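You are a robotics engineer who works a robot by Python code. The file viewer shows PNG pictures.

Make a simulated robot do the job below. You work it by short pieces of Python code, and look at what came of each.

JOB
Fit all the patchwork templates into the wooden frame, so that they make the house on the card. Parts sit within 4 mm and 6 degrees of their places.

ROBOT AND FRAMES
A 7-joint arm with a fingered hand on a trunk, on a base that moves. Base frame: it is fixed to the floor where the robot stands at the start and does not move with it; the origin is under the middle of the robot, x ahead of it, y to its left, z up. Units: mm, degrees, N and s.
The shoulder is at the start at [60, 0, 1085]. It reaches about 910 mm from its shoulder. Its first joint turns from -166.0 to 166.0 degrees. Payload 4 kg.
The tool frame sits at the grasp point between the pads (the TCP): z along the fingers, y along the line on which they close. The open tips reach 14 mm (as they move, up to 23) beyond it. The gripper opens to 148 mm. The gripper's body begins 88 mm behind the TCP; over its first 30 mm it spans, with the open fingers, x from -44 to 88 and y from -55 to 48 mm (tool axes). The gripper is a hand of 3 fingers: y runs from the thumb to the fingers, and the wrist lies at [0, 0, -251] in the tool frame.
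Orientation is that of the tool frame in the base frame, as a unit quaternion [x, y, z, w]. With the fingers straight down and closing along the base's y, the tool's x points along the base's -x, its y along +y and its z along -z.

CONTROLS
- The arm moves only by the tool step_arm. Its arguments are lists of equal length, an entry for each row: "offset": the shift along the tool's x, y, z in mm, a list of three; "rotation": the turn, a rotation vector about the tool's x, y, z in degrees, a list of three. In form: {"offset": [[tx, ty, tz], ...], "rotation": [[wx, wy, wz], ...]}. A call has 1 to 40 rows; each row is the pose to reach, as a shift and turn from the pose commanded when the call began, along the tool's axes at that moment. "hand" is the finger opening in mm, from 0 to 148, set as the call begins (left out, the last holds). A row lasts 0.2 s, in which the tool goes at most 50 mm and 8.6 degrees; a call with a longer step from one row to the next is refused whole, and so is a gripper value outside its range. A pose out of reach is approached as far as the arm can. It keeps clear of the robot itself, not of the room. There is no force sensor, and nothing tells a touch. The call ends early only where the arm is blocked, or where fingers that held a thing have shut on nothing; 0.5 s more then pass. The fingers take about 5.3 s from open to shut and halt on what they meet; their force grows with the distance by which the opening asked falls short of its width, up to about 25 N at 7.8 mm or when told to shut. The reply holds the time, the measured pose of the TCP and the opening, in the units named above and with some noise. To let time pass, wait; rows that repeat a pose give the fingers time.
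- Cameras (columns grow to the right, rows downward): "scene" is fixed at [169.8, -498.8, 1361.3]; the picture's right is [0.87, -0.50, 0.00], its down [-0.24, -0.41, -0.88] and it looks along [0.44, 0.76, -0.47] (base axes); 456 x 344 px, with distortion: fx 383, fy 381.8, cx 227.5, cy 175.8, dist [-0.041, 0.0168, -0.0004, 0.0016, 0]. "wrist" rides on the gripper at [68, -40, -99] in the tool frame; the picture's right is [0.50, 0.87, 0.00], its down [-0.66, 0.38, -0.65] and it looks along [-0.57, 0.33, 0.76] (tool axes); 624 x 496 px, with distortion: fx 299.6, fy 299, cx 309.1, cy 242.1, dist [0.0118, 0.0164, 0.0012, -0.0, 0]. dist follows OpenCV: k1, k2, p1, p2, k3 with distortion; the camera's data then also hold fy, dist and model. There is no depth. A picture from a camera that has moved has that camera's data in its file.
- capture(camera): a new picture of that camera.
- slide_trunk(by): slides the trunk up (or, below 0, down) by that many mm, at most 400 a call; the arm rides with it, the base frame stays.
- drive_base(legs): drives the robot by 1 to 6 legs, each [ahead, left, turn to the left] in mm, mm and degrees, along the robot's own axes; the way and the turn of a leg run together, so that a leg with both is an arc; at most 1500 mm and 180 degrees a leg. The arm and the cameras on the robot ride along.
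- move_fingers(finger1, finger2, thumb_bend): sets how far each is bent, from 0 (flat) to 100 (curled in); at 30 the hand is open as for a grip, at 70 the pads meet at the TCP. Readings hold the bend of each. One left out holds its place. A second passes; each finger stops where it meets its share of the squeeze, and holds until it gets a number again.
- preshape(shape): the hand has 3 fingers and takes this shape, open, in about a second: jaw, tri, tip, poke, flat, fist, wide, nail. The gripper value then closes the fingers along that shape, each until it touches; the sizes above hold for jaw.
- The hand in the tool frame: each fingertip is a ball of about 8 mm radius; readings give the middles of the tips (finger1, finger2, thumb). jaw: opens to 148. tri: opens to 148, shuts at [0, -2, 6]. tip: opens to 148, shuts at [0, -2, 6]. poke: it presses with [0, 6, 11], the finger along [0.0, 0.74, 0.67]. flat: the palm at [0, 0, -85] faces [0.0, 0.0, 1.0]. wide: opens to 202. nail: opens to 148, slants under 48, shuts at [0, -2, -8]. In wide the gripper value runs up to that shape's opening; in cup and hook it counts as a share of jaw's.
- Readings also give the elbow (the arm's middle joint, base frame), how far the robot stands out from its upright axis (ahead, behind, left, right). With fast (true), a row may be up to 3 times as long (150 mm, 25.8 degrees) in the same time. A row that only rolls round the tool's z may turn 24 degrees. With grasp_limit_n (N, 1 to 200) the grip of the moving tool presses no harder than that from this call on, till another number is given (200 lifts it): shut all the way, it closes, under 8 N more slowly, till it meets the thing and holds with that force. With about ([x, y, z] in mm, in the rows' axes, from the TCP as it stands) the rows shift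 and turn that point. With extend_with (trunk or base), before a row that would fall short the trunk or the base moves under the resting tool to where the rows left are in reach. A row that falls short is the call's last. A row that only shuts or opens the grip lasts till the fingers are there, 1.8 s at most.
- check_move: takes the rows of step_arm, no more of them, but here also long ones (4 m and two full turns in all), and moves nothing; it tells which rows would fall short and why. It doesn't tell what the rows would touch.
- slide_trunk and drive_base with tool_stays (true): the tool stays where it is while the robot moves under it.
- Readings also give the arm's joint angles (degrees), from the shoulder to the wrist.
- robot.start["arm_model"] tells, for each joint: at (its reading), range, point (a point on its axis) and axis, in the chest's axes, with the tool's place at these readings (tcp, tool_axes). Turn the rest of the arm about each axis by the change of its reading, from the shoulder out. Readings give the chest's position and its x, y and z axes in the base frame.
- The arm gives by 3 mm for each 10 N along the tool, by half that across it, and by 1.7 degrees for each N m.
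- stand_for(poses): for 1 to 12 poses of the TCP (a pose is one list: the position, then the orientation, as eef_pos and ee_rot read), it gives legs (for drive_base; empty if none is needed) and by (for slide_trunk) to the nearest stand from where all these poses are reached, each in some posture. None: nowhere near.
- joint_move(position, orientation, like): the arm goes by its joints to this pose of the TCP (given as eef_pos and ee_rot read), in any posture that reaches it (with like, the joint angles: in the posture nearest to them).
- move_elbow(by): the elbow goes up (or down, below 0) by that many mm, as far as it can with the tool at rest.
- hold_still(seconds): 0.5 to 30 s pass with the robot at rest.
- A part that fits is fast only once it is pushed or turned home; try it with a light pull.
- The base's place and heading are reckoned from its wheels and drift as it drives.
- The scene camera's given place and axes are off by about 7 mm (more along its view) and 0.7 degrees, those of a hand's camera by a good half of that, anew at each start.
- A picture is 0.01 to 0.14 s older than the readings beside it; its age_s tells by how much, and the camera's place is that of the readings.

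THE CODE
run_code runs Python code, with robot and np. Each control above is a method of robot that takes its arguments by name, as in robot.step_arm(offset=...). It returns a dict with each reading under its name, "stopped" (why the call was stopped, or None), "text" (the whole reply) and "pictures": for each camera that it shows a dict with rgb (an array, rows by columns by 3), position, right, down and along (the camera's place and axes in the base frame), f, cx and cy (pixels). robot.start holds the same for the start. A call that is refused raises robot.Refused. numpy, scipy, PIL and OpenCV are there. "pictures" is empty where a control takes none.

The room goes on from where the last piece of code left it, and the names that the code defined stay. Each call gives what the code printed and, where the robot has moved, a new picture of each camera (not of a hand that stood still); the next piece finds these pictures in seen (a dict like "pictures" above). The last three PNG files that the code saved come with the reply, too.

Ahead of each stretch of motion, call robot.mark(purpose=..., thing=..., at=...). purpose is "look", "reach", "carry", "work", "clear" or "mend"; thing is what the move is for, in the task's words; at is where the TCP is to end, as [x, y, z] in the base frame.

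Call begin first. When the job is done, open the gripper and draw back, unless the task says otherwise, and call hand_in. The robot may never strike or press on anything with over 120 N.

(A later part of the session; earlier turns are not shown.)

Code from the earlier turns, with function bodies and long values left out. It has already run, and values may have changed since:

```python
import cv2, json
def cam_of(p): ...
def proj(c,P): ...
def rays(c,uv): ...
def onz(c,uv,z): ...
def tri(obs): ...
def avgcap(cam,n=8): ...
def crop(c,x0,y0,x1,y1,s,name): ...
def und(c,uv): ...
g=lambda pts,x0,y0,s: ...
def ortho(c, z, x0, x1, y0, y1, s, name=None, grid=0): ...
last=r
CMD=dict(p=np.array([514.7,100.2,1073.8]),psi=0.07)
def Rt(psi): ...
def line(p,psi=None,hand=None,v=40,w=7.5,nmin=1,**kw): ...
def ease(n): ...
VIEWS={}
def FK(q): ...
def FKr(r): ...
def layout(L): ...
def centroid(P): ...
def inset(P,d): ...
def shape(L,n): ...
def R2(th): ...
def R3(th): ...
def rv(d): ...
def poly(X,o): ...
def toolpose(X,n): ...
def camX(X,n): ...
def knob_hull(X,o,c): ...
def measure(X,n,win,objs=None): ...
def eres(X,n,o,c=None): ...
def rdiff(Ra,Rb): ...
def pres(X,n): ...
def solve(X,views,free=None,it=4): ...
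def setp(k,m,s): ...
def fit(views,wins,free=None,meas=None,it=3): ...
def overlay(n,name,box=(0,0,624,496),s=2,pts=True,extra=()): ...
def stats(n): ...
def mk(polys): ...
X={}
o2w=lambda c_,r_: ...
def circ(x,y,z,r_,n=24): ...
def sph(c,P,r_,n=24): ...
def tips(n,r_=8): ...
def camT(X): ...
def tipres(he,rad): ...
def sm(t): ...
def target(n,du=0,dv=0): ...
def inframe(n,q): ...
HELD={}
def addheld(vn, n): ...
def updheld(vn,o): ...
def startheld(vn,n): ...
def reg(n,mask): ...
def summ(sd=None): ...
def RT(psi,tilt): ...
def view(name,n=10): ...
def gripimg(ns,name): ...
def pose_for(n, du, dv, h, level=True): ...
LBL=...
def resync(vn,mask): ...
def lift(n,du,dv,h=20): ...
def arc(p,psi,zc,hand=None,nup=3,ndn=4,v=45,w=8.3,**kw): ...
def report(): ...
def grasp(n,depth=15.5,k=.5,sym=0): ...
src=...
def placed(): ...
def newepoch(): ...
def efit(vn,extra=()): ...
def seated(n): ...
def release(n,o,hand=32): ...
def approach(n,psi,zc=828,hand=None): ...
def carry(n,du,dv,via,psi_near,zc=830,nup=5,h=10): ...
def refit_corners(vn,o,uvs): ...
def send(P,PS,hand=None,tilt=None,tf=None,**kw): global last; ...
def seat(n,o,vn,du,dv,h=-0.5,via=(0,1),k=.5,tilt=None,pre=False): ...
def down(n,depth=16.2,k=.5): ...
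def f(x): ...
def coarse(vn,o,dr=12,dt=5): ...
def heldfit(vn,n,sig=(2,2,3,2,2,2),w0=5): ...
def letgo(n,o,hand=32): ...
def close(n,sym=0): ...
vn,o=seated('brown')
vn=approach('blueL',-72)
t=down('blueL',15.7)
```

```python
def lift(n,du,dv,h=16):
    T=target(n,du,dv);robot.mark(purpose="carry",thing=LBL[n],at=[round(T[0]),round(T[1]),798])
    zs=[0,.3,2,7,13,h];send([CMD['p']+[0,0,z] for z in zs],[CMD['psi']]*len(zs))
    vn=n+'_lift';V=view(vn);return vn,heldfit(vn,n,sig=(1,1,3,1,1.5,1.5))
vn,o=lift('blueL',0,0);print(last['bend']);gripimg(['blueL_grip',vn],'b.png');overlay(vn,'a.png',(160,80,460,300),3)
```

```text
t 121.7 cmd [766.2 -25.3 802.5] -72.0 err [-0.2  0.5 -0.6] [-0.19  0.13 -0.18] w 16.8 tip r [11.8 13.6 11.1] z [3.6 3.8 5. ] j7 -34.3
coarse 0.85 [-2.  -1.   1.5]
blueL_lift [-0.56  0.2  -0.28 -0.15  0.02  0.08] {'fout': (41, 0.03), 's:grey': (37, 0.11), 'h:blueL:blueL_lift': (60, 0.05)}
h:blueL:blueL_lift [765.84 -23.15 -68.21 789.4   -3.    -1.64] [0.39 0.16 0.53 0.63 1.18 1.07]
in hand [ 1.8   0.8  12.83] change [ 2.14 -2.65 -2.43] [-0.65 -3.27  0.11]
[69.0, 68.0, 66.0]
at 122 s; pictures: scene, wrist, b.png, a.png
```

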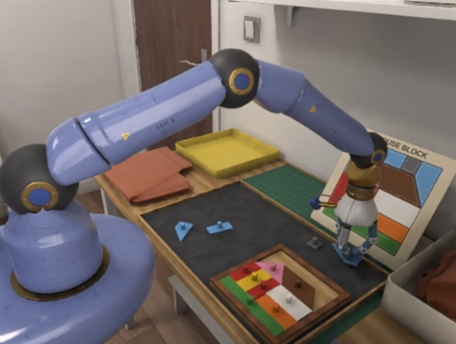

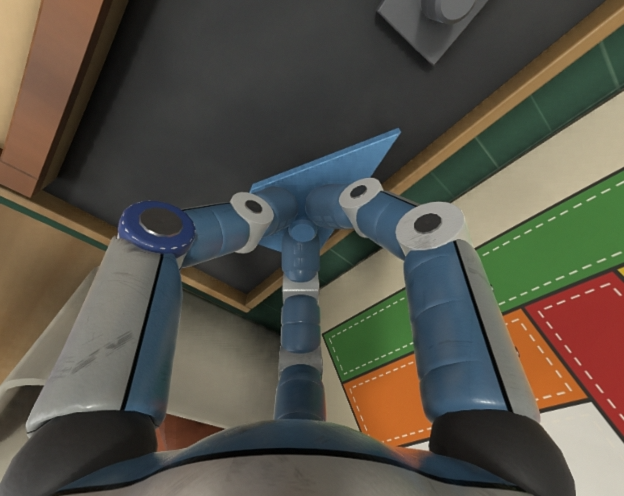

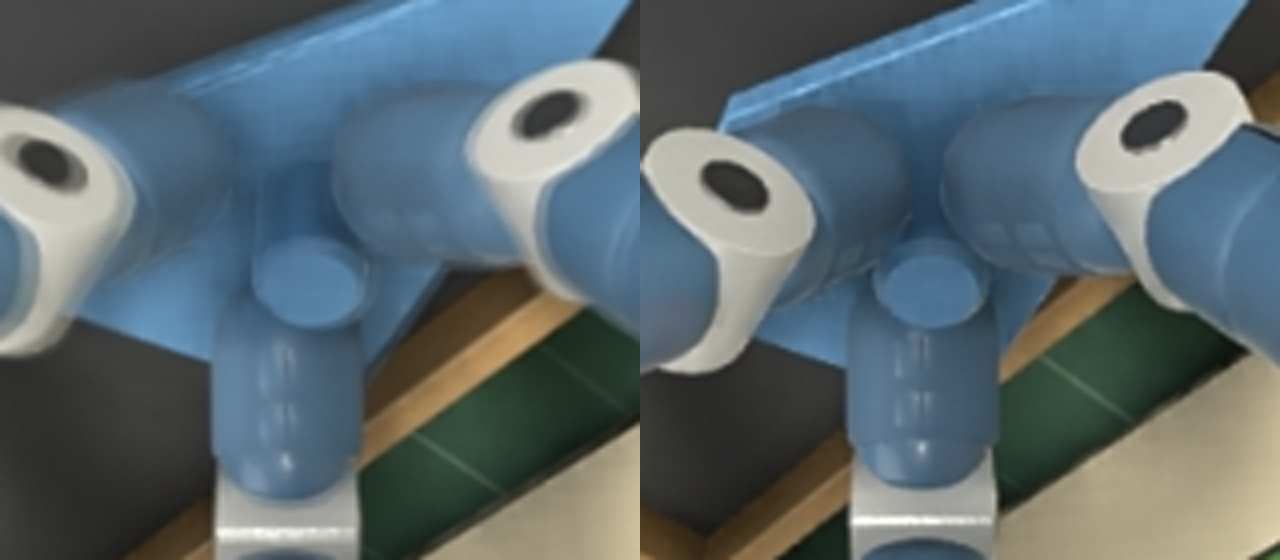

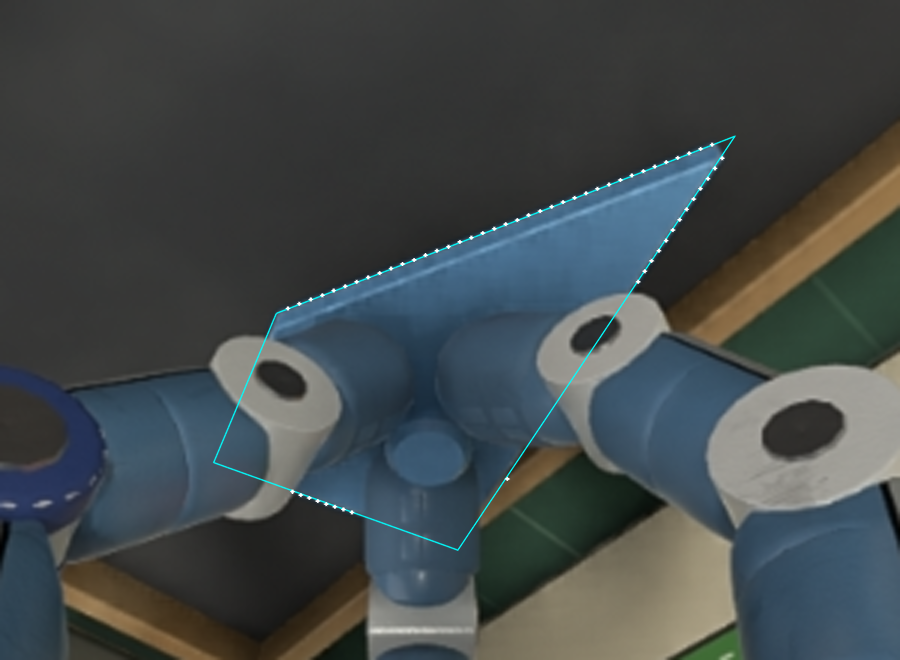

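```python
src=src.replace("""            if o=='finb': ok&=(side>0.5)&~adj""","""            dz=np.zeros(len(Q))
            if o[0]=='h':
                lo=(side>0)&~adj;dz[lo]=4;uv=proj(c,Q-np.c_[0*dz,0*dz,dz]);side=np.where(lo,-1,side)
            if o=='finb': ok&=(side>0.5)&~adj""")
src=src.replace("t,uv,T,N,side,adj=t[ok],uv[ok],T[ok],N[ok],side[ok],adj[ok]","t,uv,T,N,side,adj,dz=t[ok],uv[ok],T[ok],N[ok],side[ok],adj[ok],dz[ok]")
src=src.replace("(-.6 if adj[j] and o[0] in 'ph' else 1)])","(-.6 if adj[j] and o[0] in 'ph' else 1),dz[j]])")
src=src.replace("    Q=P[i]+ob[:,1:2]*(P[(i+1)%len(P)]-P[i])\n","    Q=P[i]+ob[:,1:2]*(P[(i+1)%len(P)]-P[i])\n    if ob.shape[1]>8: Q[:,2]-=ob[:,8]\n")
exec(src)
def coarse(vn,o,dr=12,dt=5):
    v=VIEWS[vn];c=camX(X,vn);x0=X[o].copy();im=cv2.GaussianBlur(v['im'].astype(np.float32),(0,0),.8)
    P=shape(X['L'],o.split(':')[1])[0];Q=[];Nn=[]
    for i in range(len(P)):
        A,B=P[i],P[(i+1)%len(P)];Ln=np.linalg.norm(B-A);e=(B-A)/Ln
        for t in np.arange(2,Ln-2,2): Q.append(A+e*t);Nn.append([e[1],-e[0]])
    Q=np.array(Q);Nn=np.array(Nn);best=(-1e9,None)
    cl=R2(x0[2]).T@(c['t'][:2]-x0[:2]);zz=-4.*(((cl-Q)*Nn).sum(1)>0)*(not X['Z'][0]+8<x0[3]<X['Z'][0]+15)
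    def smp(P2,x):
        uv=proj(c,np.c_[P2,zz]@(rv([x[4],x[5],0])@R3(x[2])).T+[x[0],x[1],x[3]]);i=np.clip(np.round(uv).astype(int),0,[623,495]);return im[i[:,1],i[:,0]],v['mask'][i[:,1],i[:,0]]==0
    col,ok=smp(Q*.7,x0);ref=np.median(col[ok]/col[ok].sum(1)[:,None],0) if ok.any() else None
    for a in np.arange(-dr,dr+.1,1.5):
        for dx in np.arange(-dt,dt+.1,1):
            for dy in np.arange(-dt,dt+.1,1):
                x=x0+[dx,dy,a,0,0,0];ci,o1=smp(Q-Nn*1.0,x);co,o2=smp(Q+Nn*1.0,x);ok=o1&o2
                if ok.sum()<6: continue
                s=np.minimum(np.linalg.norm(ci-co,axis=1)/50,1)
                if ref is not None: s=s*np.exp(-(np.linalg.norm(ci/ci.sum(1)[:,None]-ref,axis=1)/.12)**2)
                s=s[ok].sum()/(ok.sum()+3)-.0015*(dx*dx+dy*dy)-.0003*a*a
                if s>best[0]: best=(s,x)
    print('coarse',round(float(best[0]),2),(best[1]-x0)[:3]);X[o]=best[1].copy();return best[1]-x0
def hx(o):
    q=X[o];R=rv([q[4],q[5],0]);return [poly(X,o)-[0,0,4],circ(0,0,16,4.9)@R.T+[q[0],q[1],q[3]]]
p,R=toolpose(X,vn);t=p+R@np.array([-.3,.8,14.5]);setp(o,[t[0],t[1],-68,t[2],0,0],[2,2,3,1,1.5,1.5]);sd=fit([vn],[4,3,2,1.5],free=[o]);print(X[o].round(2),sd[o].round(2));updheld(vn,o)
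overlay(vn,'a.png',(220,110,420,270),6,extra=hx(o))
```

```text
[767.29 -25.48 -67.26 787.89  -0.12  -0.14] [0.43 0.14 0.53 0.69 1.11 1.05]
in hand [-0.85  1.45 14.34] change [-2.66  0.65  1.51] [ 0.56  3.2  -0.96]
at 122 s; pictures: a.png
```

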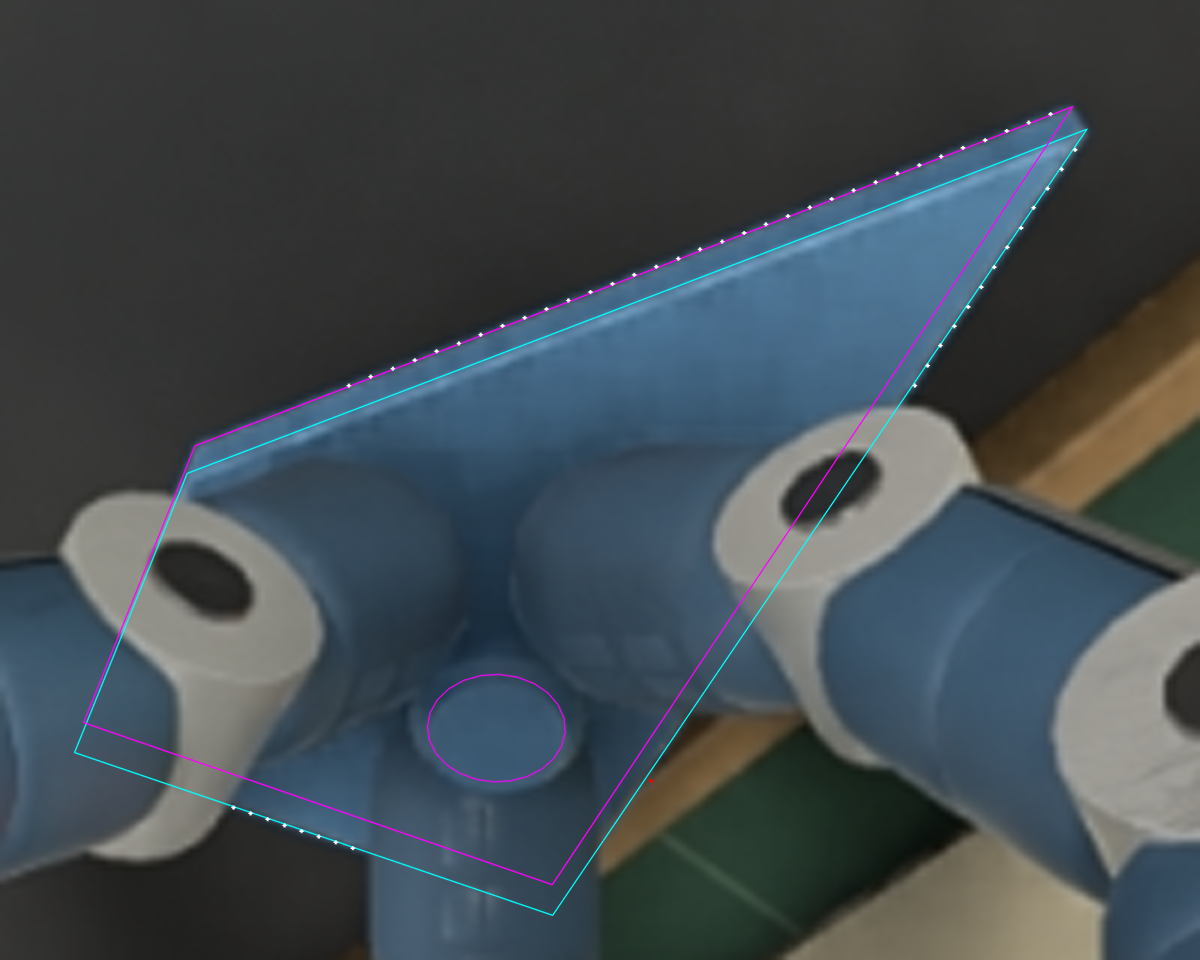

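```python
q=X['s:blueL'];overlay('blueL_down','b.png',(220,110,420,270),6,extra=[poly(X,'s:blueL')-[0,0,4],circ(q[0],q[1],X['Z'][0]+16,4.9)])
vn,o=carry('blueL',-.1,.1,(0,0),0,nup=3)
overlay(vn,'a.png',(200,80,460,300),5,extra=hx(o))
```

```text
t 125.3 cmd [619.5  50.6 806.8] 1.1 err [-1.8 -0.2  0.6] [ 0.11  0.   -0.08] w 16.1 tip r [11.8 13.6 11.1] z [3.6 3.8 5. ] j7 -89.7
coarse 0.74 [0. 1. 0.]
blueL_hov [ 0.16 -0.79 -0.06  0.17  0.11 -0.02] {'fin': (13, 0.01), 'finb': (22, 0.06), 'fout': (41, 0.05), 's:blueM': (48, 0.1), 's:grey': (26, 0.12), 'p:redL': (38, 0.19), 'p:yellow': (66, 0.1), 'p:redR': (11, 1.27), 'p:pink': (73, 0.08), 'p:brown': (74, 0.13), 'h:blueL:blueL_hov': (55, 0.06)}
h:blueL:blueL_hov [620.4   51.57   6.02 792.4    0.51   0.16] [0.14 0.2  0.28 0.33 0.59 0.51]
in hand [-0.76  1.71 14.32] change [ 0.09  0.25 -0.02] [-0.17  0.06 -0.27]
hover [0.4  0.09 0.24] h 9.97
  green [ 0.53 -0.77  0.03]
  redL [-0.64 -1.09  0.04]
  yellow [-1.22 -1.5   0.03]
  redR [-1.69 -0.71 -0.07]
  orange [ 0.15 -1.55  0.08]
  white [-2.18 -1.69  0.1 ]
  pink [-0.9  -1.81  0.06]
  brown [-0.22 -2.3   0.1 ]
at 125 s; pictures: scene, wrist, b.png, a.png
```

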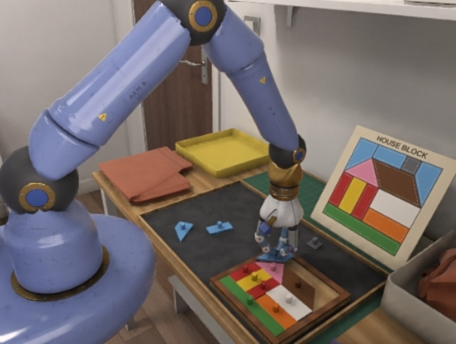

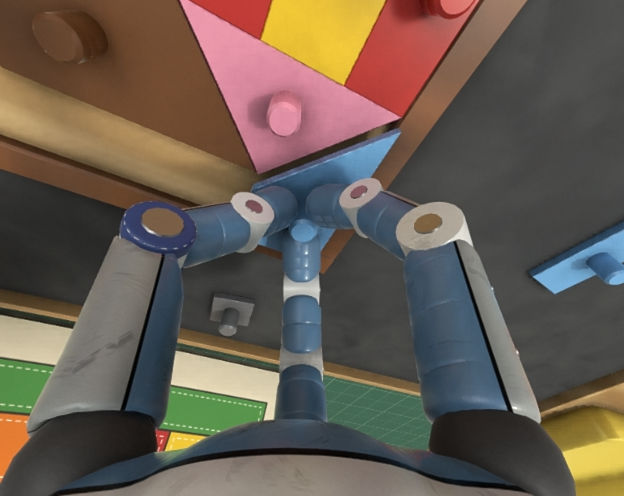

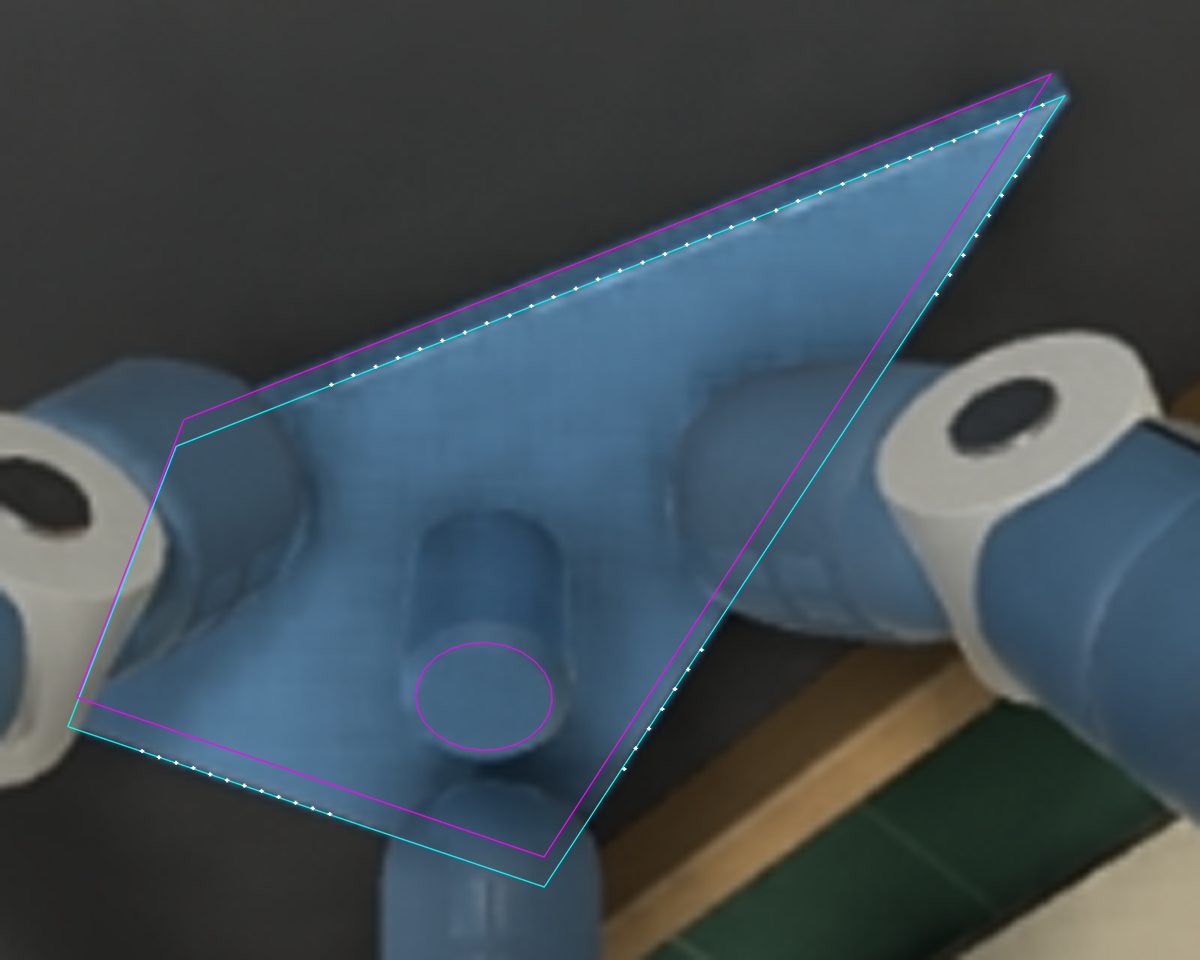

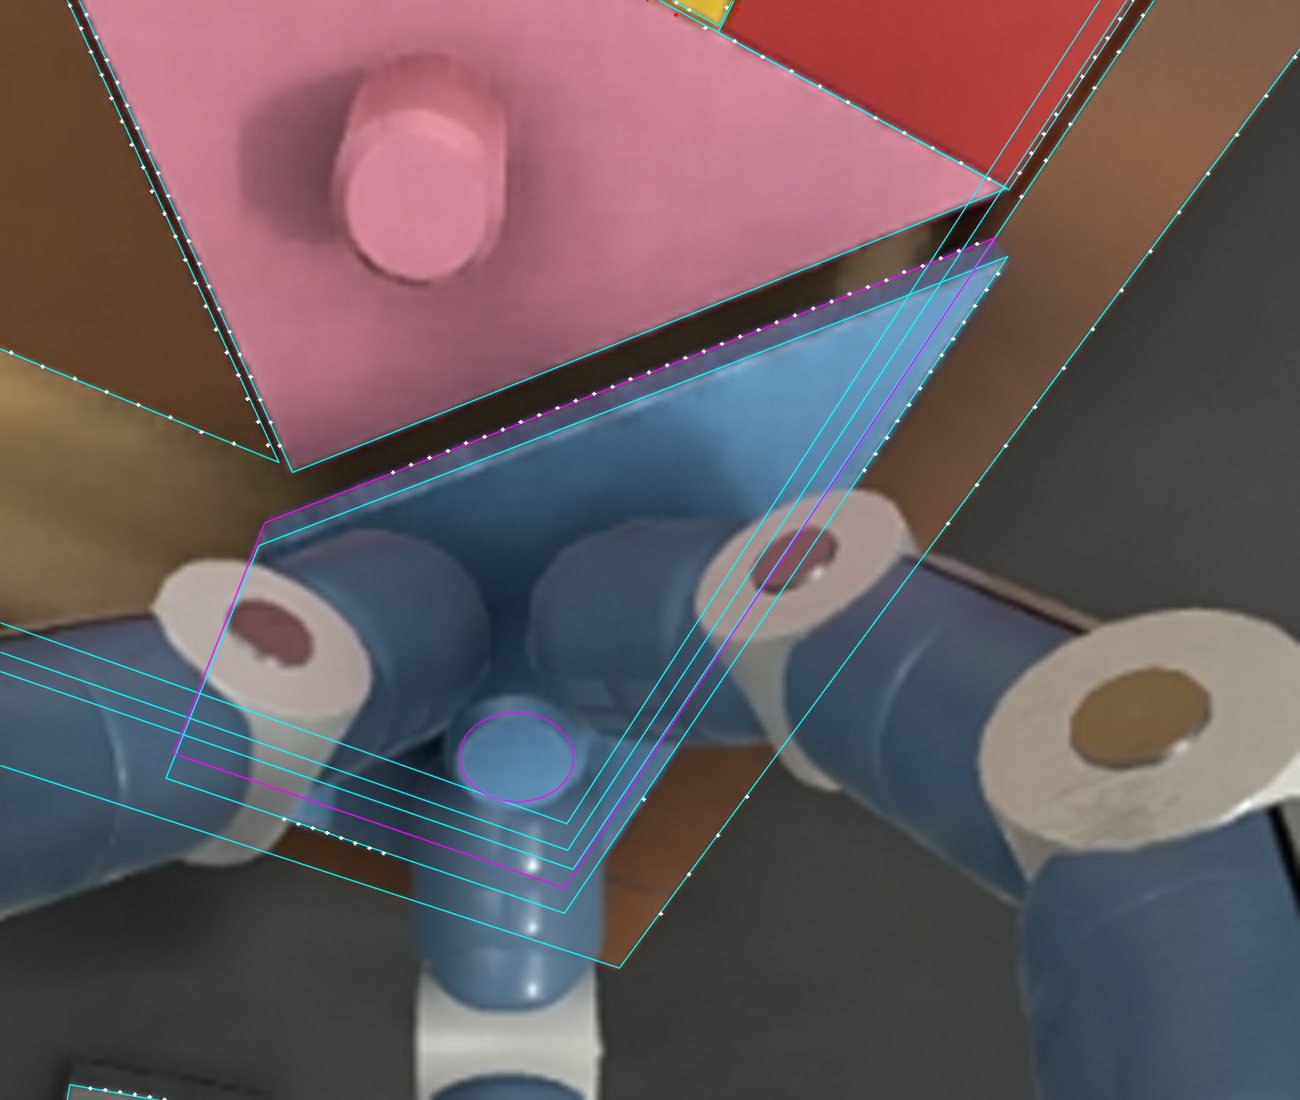

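```python
seat('blueL',o,vn,-.7,.2,h=-.3,via=(.4,-.1),k=.7)
vn,o=seated('blueL');overlay(vn,'a.png',(200,80,460,300),5,pts=False);crop(VIEWS[vn],200,80,460,300,4,'b.png')
```

```text
t 127.1 cmd [619.6  51.5 796.5] 0.9 err [ 0.2 -0.7  1.7] [0.11 0.   0.17] w 14.2 tip r [12.8 13.9 11.1] z [3.3 3.9 5. ] j7 -89.3
coarse 0.86 [0. 0. 0.]
blueL_seat [ 0.14 -0.98  1.35  0.16  0.01  0.23] {'fin': (13, 0.09), 'finb': (16, 0.06), 'fout': (44, 0.05), 's:blueM': (47, 0.12), 's:grey': (25, 0.11), 'p:redL': (35, 0.09), 'p:yellow': (70, 0.07), 'p:redR': (11, 0.47), 'p:pink': (71, 0.08), 'p:brown': (69, 0.1), 'h:blueL:blueL_seat': (55, 0.05)}
h:blueL:blueL_seat [620.25  52.24   5.83 783.38   0.51   0.12] [0.2  0.24 0.36 0.37 0.65 0.54]
in hand [-0.59  1.65 14.42] change [ 0.17 -0.05  0.1 ] [-0.02  0.06  0.19]
SEAT [-0.28  0.01  0.06] h 0.95 tilt [0.51 0.12]
  green [ 0.53 -0.77  0.03]
  redL [-0.62 -1.24  0.04]
  yellow [-1.22 -1.46  0.11]
  redR [-1.61 -0.71 -0.16]
  orange [ 0.15 -1.55  0.08]
  white [-2.18 -1.69  0.1 ]
  pink [-1.02 -1.75  0.02]
  brown [-0.45 -2.35 -0.03]
at 127 s; pictures: scene, wrist, a.png, b.png
```

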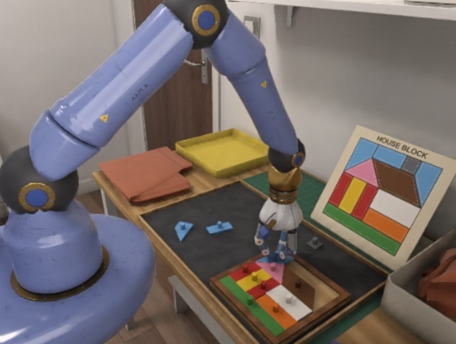

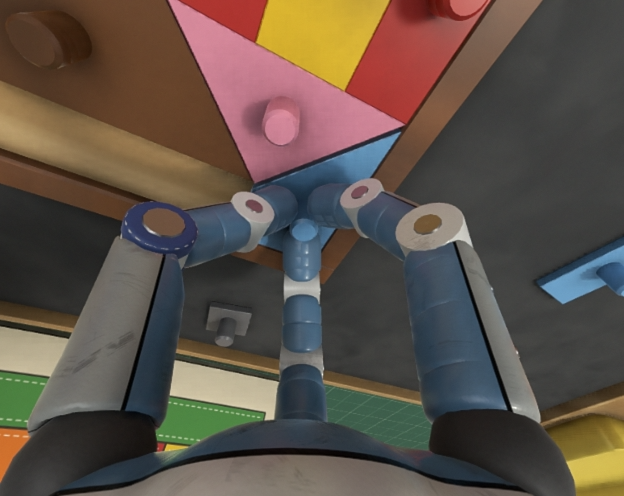

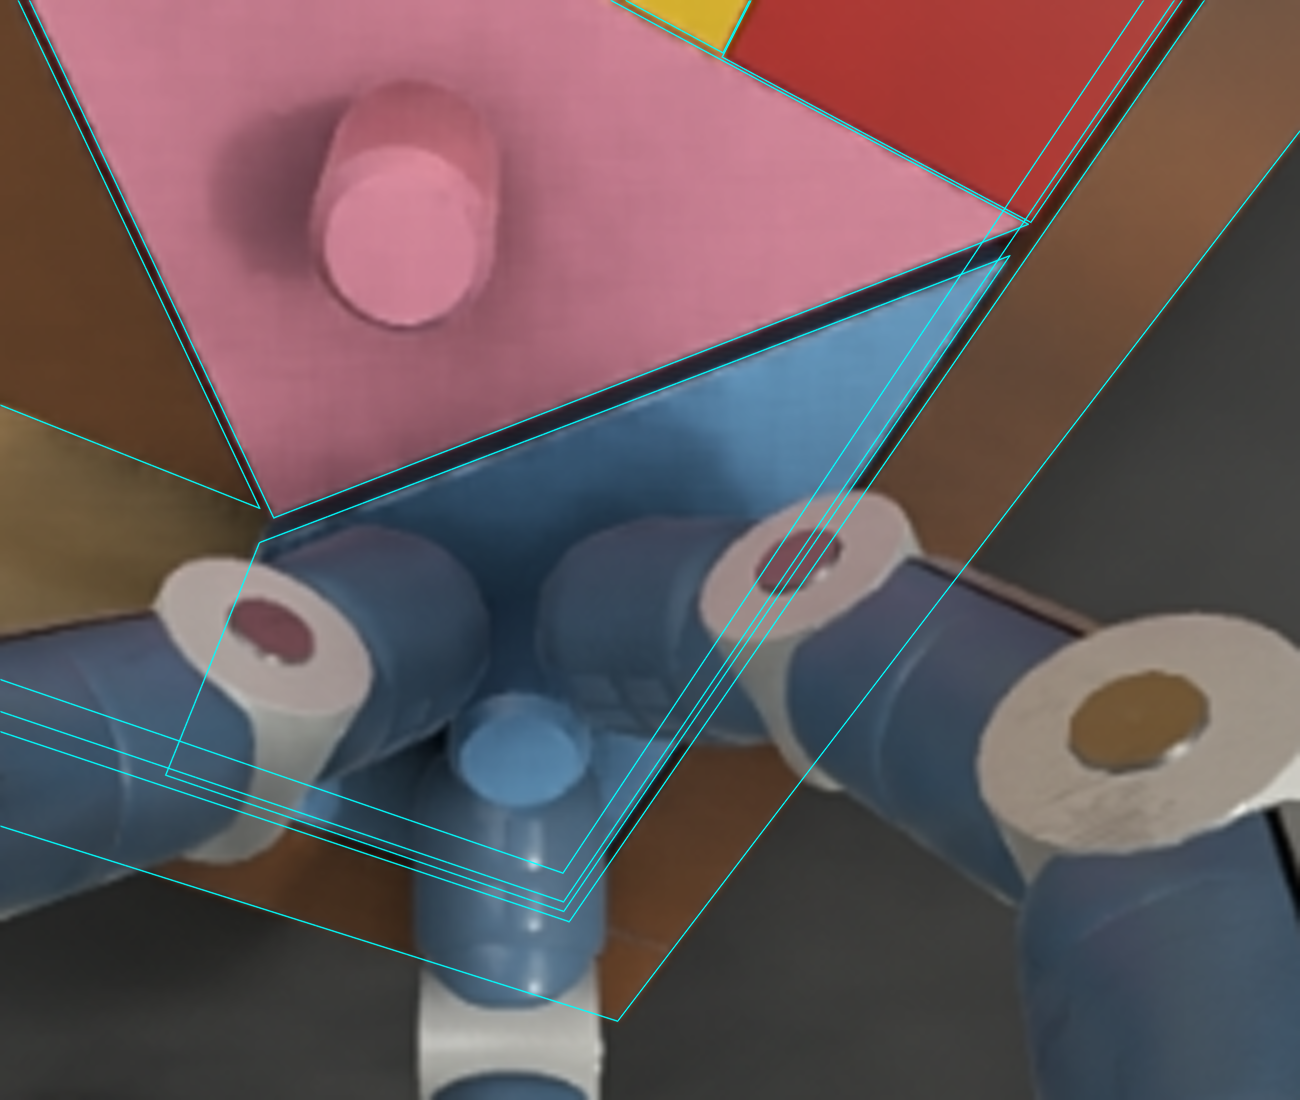

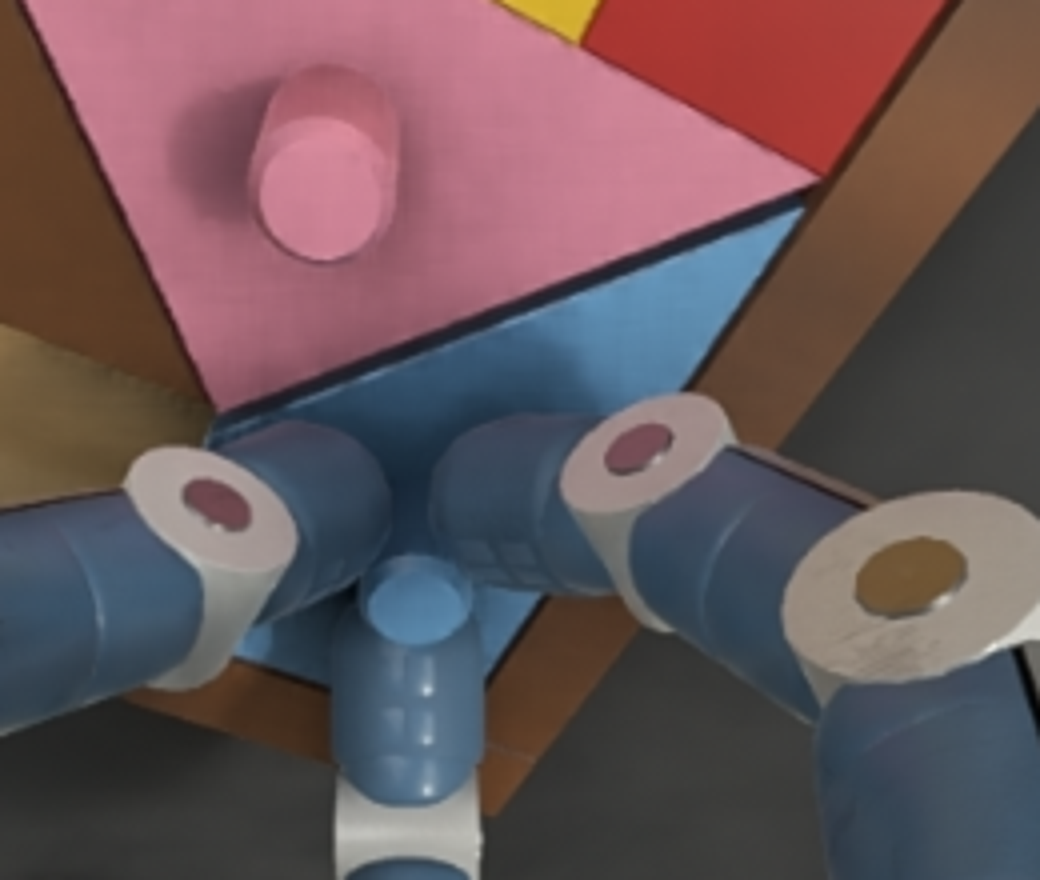

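```python
letgo('blueL',o)
assert np.abs(inframe('blueL',X['p:blueL'])).max()<3
vn=approach('blueR',-4)
assert np.abs(X['v:'+vn][:3]).max()<3
t=down('blueR',16.2);overlay('blueR_down','a.png',(100,20,520,340),3)
```

```text
t 129.7 cmd [619.6  51.5 814.5] 0.9 err [-0.6  0.3 -0.3] [0.11 0.   0.17] w 31.5 tip r [23.2 25.  24.6] z [5.7 5.6 5.9] j7 -89.5
blueL_rel [ 0.06 -0.18  0.35  0.2  -0.01  0.21] {'fin': (26, 0.1), 'finb': (19, 0.04), 'fout': (38, 0.05), 's:blueM': (51, 0.09), 's:grey': (25, 0.09), 'p:redL': (31, 0.09), 'p:yellow': (62, 0.06), 'p:redR': (5, 0.52), 'p:pink': (107, 0.08), 'p:brown': (45, 0.06), 'p:blueL': (70, 0.11)}
  green [ 0.53 -0.77  0.03]
  redL [-0.64 -1.3  -0.02]
  yellow [-1.2  -1.51  0.07]
  redR [-1.56 -0.71 -0.2 ]
  orange [ 0.15 -1.55  0.08]
  white [-2.18 -1.69  0.1 ]
  pink [-0.19 -1.83 -0.01]
  brown [-0.46 -2.26 -0.02]
  blueL [-0.7   0.23 -0.02]
t 132.4 cmd [484.  278.5 808.4] -4.0 err [-1.5  0.2 -1.2] [-0.1   0.35 -0.24] w 31.2 tip r [23.2 25.  24.6] z [5.7 5.6 5.9] j7 -50.4
blueR_pre [-1.29  0.75 -0.22 -0.12  0.24 -0.03] {'s:blueM': (19, 0.12), 's:blueR': (81, 0.09)}
t 133.7 cmd [484.6 278.1 786.7] -4.0 err [ 0.1  1.8 -0.6] [ 0.01  0.23 -0.24] w 31.2 tip r [23.2 25.  23.9] z [5.7 5.6 5.6] j7 -50.3
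blueR_down [-0.03  0.23  0.76 -0.01  0.16 -0.03] {'s:blueM': (26, 0.08), 's:blueR': (67, 0.1)}
knob in tool [ 0.58  0.11 17.03]
at 134 s; pictures: scene, wrist, r.png, a.png
```

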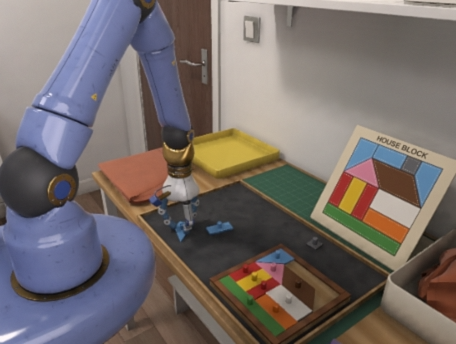

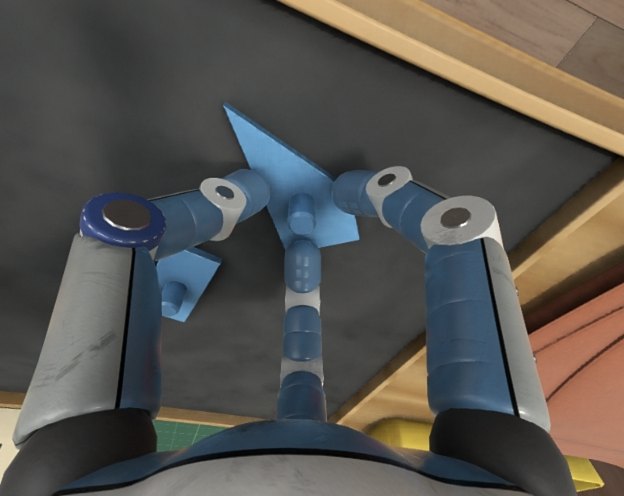

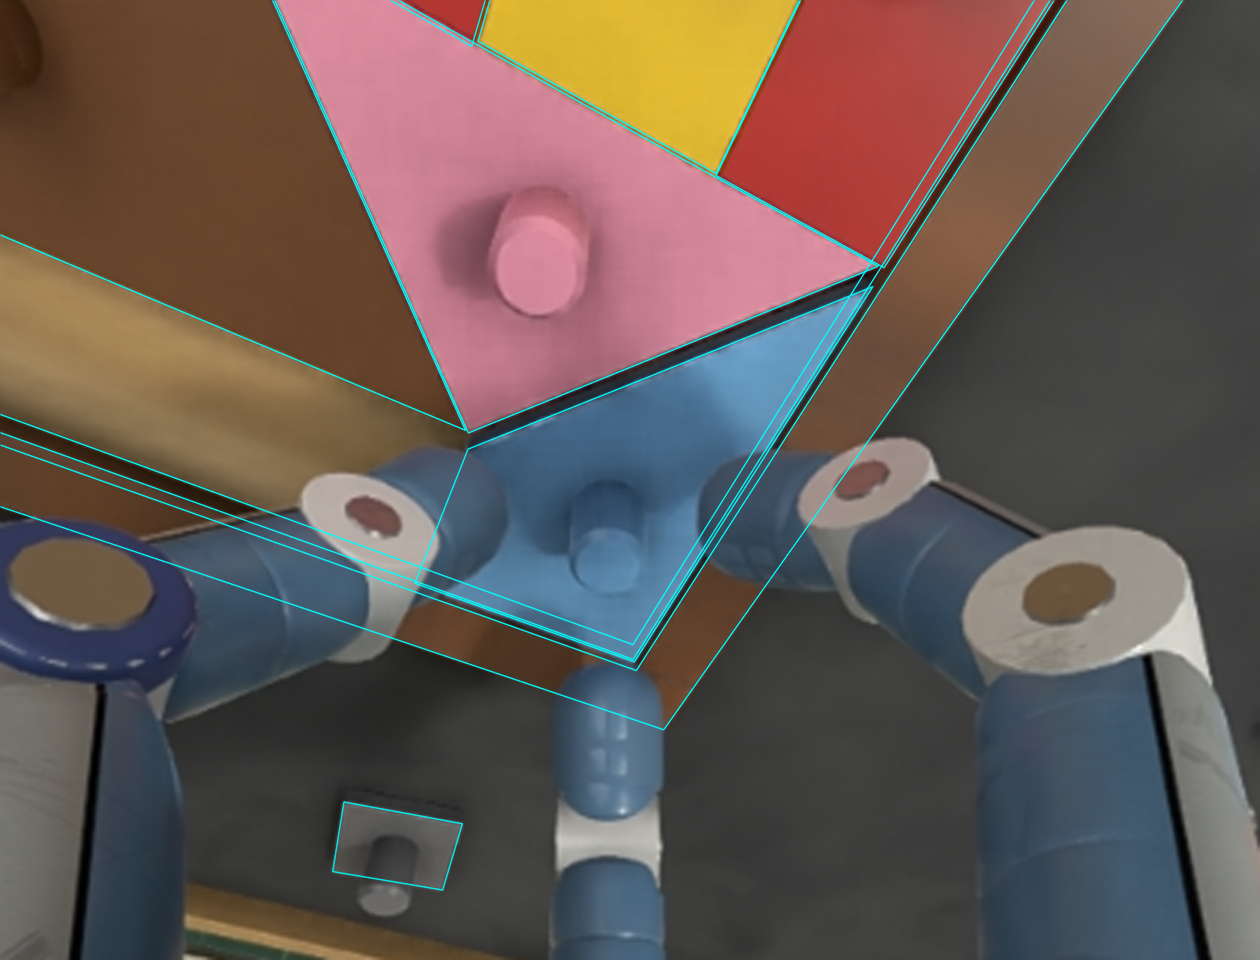

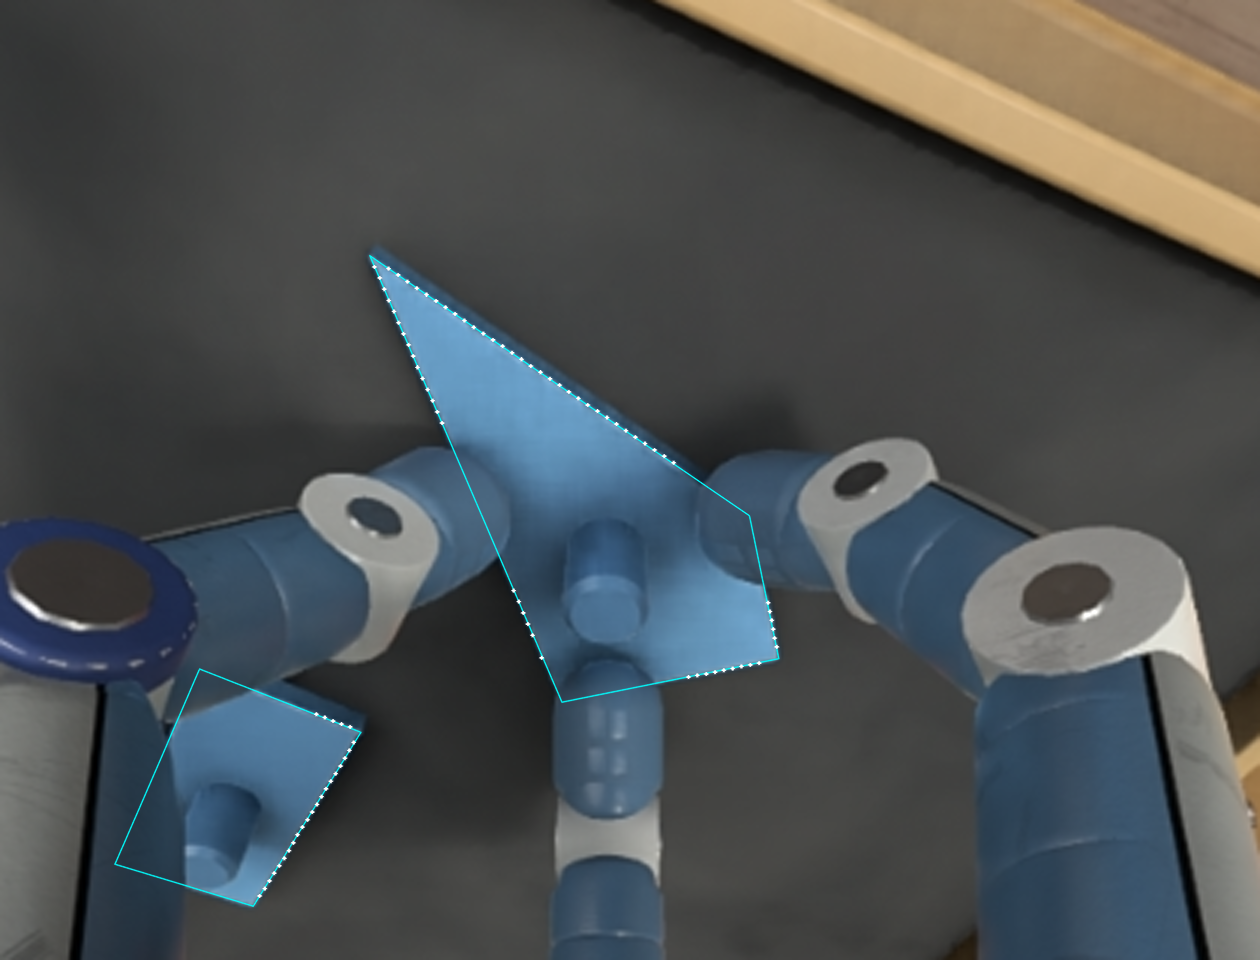

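```python
def close_and_carry(n,du,dv,via,psi,sym=0):
    ok=True
    try: close(n,sym)
    except AssertionError: ok=False
    nup=5
    if not ok or last['width']>20:
        vn,o=lift(n,du,dv);nup=3;overlay(vn,'g.png',(120,80,480,300),3,extra=hx(o))
        assert np.linalg.norm(HELD['t'][:2])<4.5 and 13<HELD['t'][2]<17.5 and np.median(np.abs(eres(X,vn,o)))<.3
    return carry(n,du,dv,via,psi,nup=nup)
vn,o=close_and_carry('blueR',-.5,-.5,(0,0),-39)
overlay(vn,'a.png',(160,60,460,300),4,extra=hx(o))
```

```text
t 134.6 cmd [484.6 278.1 786.7] -4.0 err [ 0.1  1.8 -0.8] [ 0.01  0.23 -0.24] w 17.8 tip r [12.3 13.2 13.9] z [2.4 4.  4.3] j7 -50.3
[69.0, 68.0, 65.0]
coarse 0.92 [ 2.  -1.  -1.5]
blueR_grip [ 0.09  0.44  0.03 -0.01  0.17 -0.06] {'s:blueM': (19, 0.07), 'h:blueR:blueR_grip': (61, 0.08)}
[488.23 279.01  38.67 770.09  -0.39   0.03] [0.18 0.11 0.2  0.43 0.46 0.48] [484.   278.47  41.09]
in hand [-3.5   0.73 16.64] change [-4.18  0.84  0.34] [ 0.39 -0.01  2.42]
t 136.3 cmd [484.6 278.1 802.7] -4.0 err [-0.7  0.9  1.1] [ 0.01  0.23 -0.24] w 13.9 tip r [10.4 12.9 12.3] z [4.5 4.  4.6] j7 -50.3
coarse 0.89 [-3.  -1.   1.5]
blueR_lift [-0.1   0.75  0.42 -0.05  0.21 -0.14] {'s:blueM': (15, 0.14), 'h:blueR:blueR_lift': (66, 0.04)}
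h:blueR:blueR_lift [485.14 277.85  40.25 786.59  -0.27   0.14] [0.34 0.13 0.38 0.72 0.95 0.9 ]
in hand [-0.73 -0.93 16.53] change [ 2.77 -1.66 -0.11] [-0.15  0.09 -1.66]
t 140.4 cmd [634.2 -89.6 809. ] -38.6 err [-0.1 -0.   1.1] [-0.11 -0.32 -0.18] w 14.6 tip r [10.9 13.  12.3] z [4.  3.1 4.6] j7 -75.4
coarse 0.87 [0. 0. 0.]
blueR_hov [-0.53 -1.24  0.14 -0.02 -0.42 -0.17] {'fin': (19, 0.17), 'finb': (9, 0.09), 'fout': (47, 0.06), 's:grey': (31, 0.12), 'p:white': (68, 0.07), 'p:pink': (67, 0.06), 'p:brown': (68, 0.12), 'p:blueL': (60, 0.3), 'h:blueR:blueR_hov': (66, 0.09)}
h:blueR:blueR_hov [633.69 -91.78   5.17 792.93   0.21  -0.83] [0.17 0.14 0.23 0.34 0.57 0.51]
in hand [-0.51 -0.83 16.18] change [ 0.22  0.1  -0.36] [-0.66 -0.1   0.44]
hover [ 0.48 -1.12 -0.6 ] h 10.5
  green [ 0.53 -0.77  0.03]
  redL [-0.64 -1.3  -0.02]
  yellow [-1.21 -1.49  0.08]
  redR [-1.56 -0.71 -0.2 ]
  orange [ 0.15 -1.55  0.08]
  white [-2.15 -1.78  0.06]
  pink [-0.23 -1.83  0.  ]
  brown [-0.57 -2.25  0.01]
  blueL [-0.51  0.53  0.02]
at 140 s; pictures: scene, wrist, g.png, a.png
```

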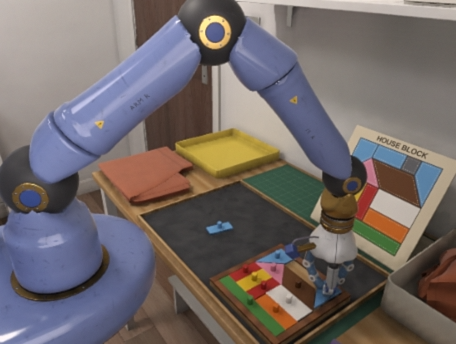

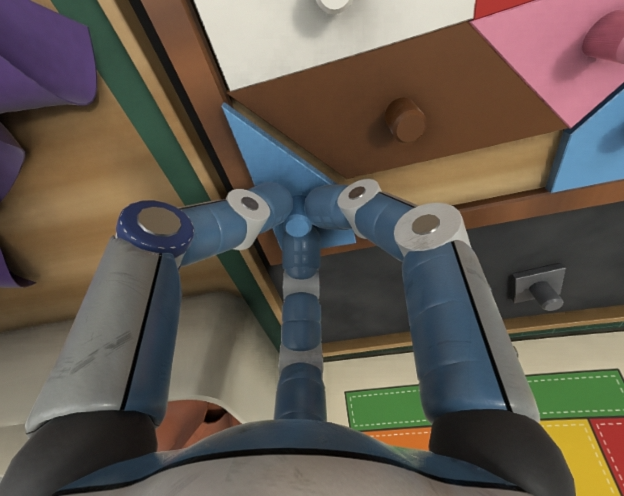

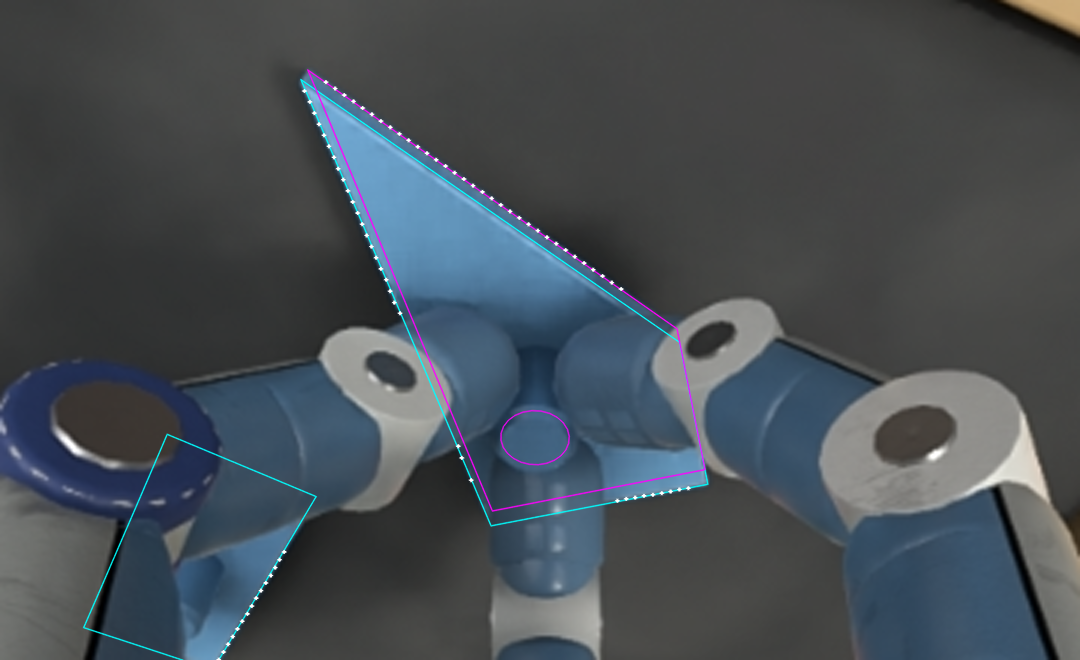

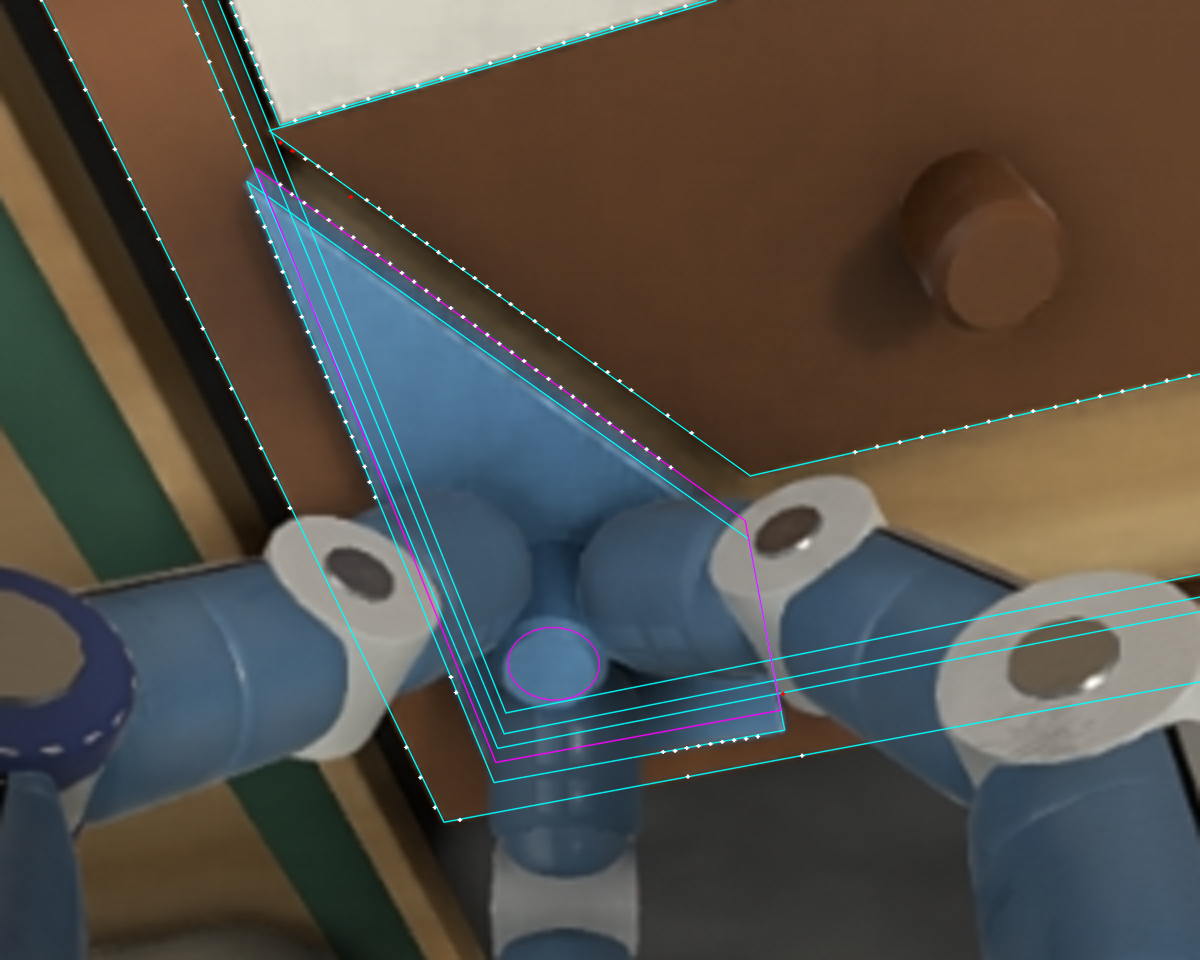

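```python
seat('blueR',o,vn,.5,0,h=-.5,via=(-1,-.5),k=.7,tilt=[0,.3])
vn,o=seated('blueR');crop(VIEWS[vn],160,60,460,300,4,'b.png')
```

```text
t 142.0 cmd [635.4 -89.9 798.1] -38.1 err [-1.1  0.8  0.4] [ 0.18 -0.12 -0.22] w 14.7 tip r [10.9 11.3 12.3] z [4.  4.5 4.6] j7 -75.7
coarse 0.91 [0. 0. 0.]
blueR_seat [-0.16  0.21  0.55  0.25 -0.18 -0.21] {'fin': (15, 0.21), 'finb': (9, 0.12), 'fout': (51, 0.08), 's:grey': (32, 0.18), 'p:redR': (4, 0.23), 'p:white': (69, 0.05), 'p:pink': (61, 0.05), 'p:brown': (38, 0.08), 'p:blueL': (51, 0.12), 'h:blueR:blueR_seat': (67, 0.1)}
h:blueR:blueR_seat [635.03 -90.78   5.88 782.59   0.34  -0.45] [0.21 0.16 0.28 0.37 0.64 0.55]
in hand [-0.64 -1.05 16.07] change [-0.12 -0.22 -0.11] [ 0.01 -0.21 -0.19]
SEAT [-0.38  0.31  0.1 ] h 0.16 tilt [ 0.34 -0.45]
  green [ 0.53 -0.77  0.03]
  redL [-0.64 -1.3  -0.02]
  yellow [-1.21 -1.49  0.08]
  redR [-2.   -0.71  0.32]
  orange [ 0.15 -1.55  0.08]
  white [-2.19 -1.78  0.07]
  pink [-0.37 -1.84  0.01]
  brown [-0.57 -2.23  0.07]
  blueL [-0.52  0.59  0.22]
at 142 s; pictures: scene, wrist, b.png
```

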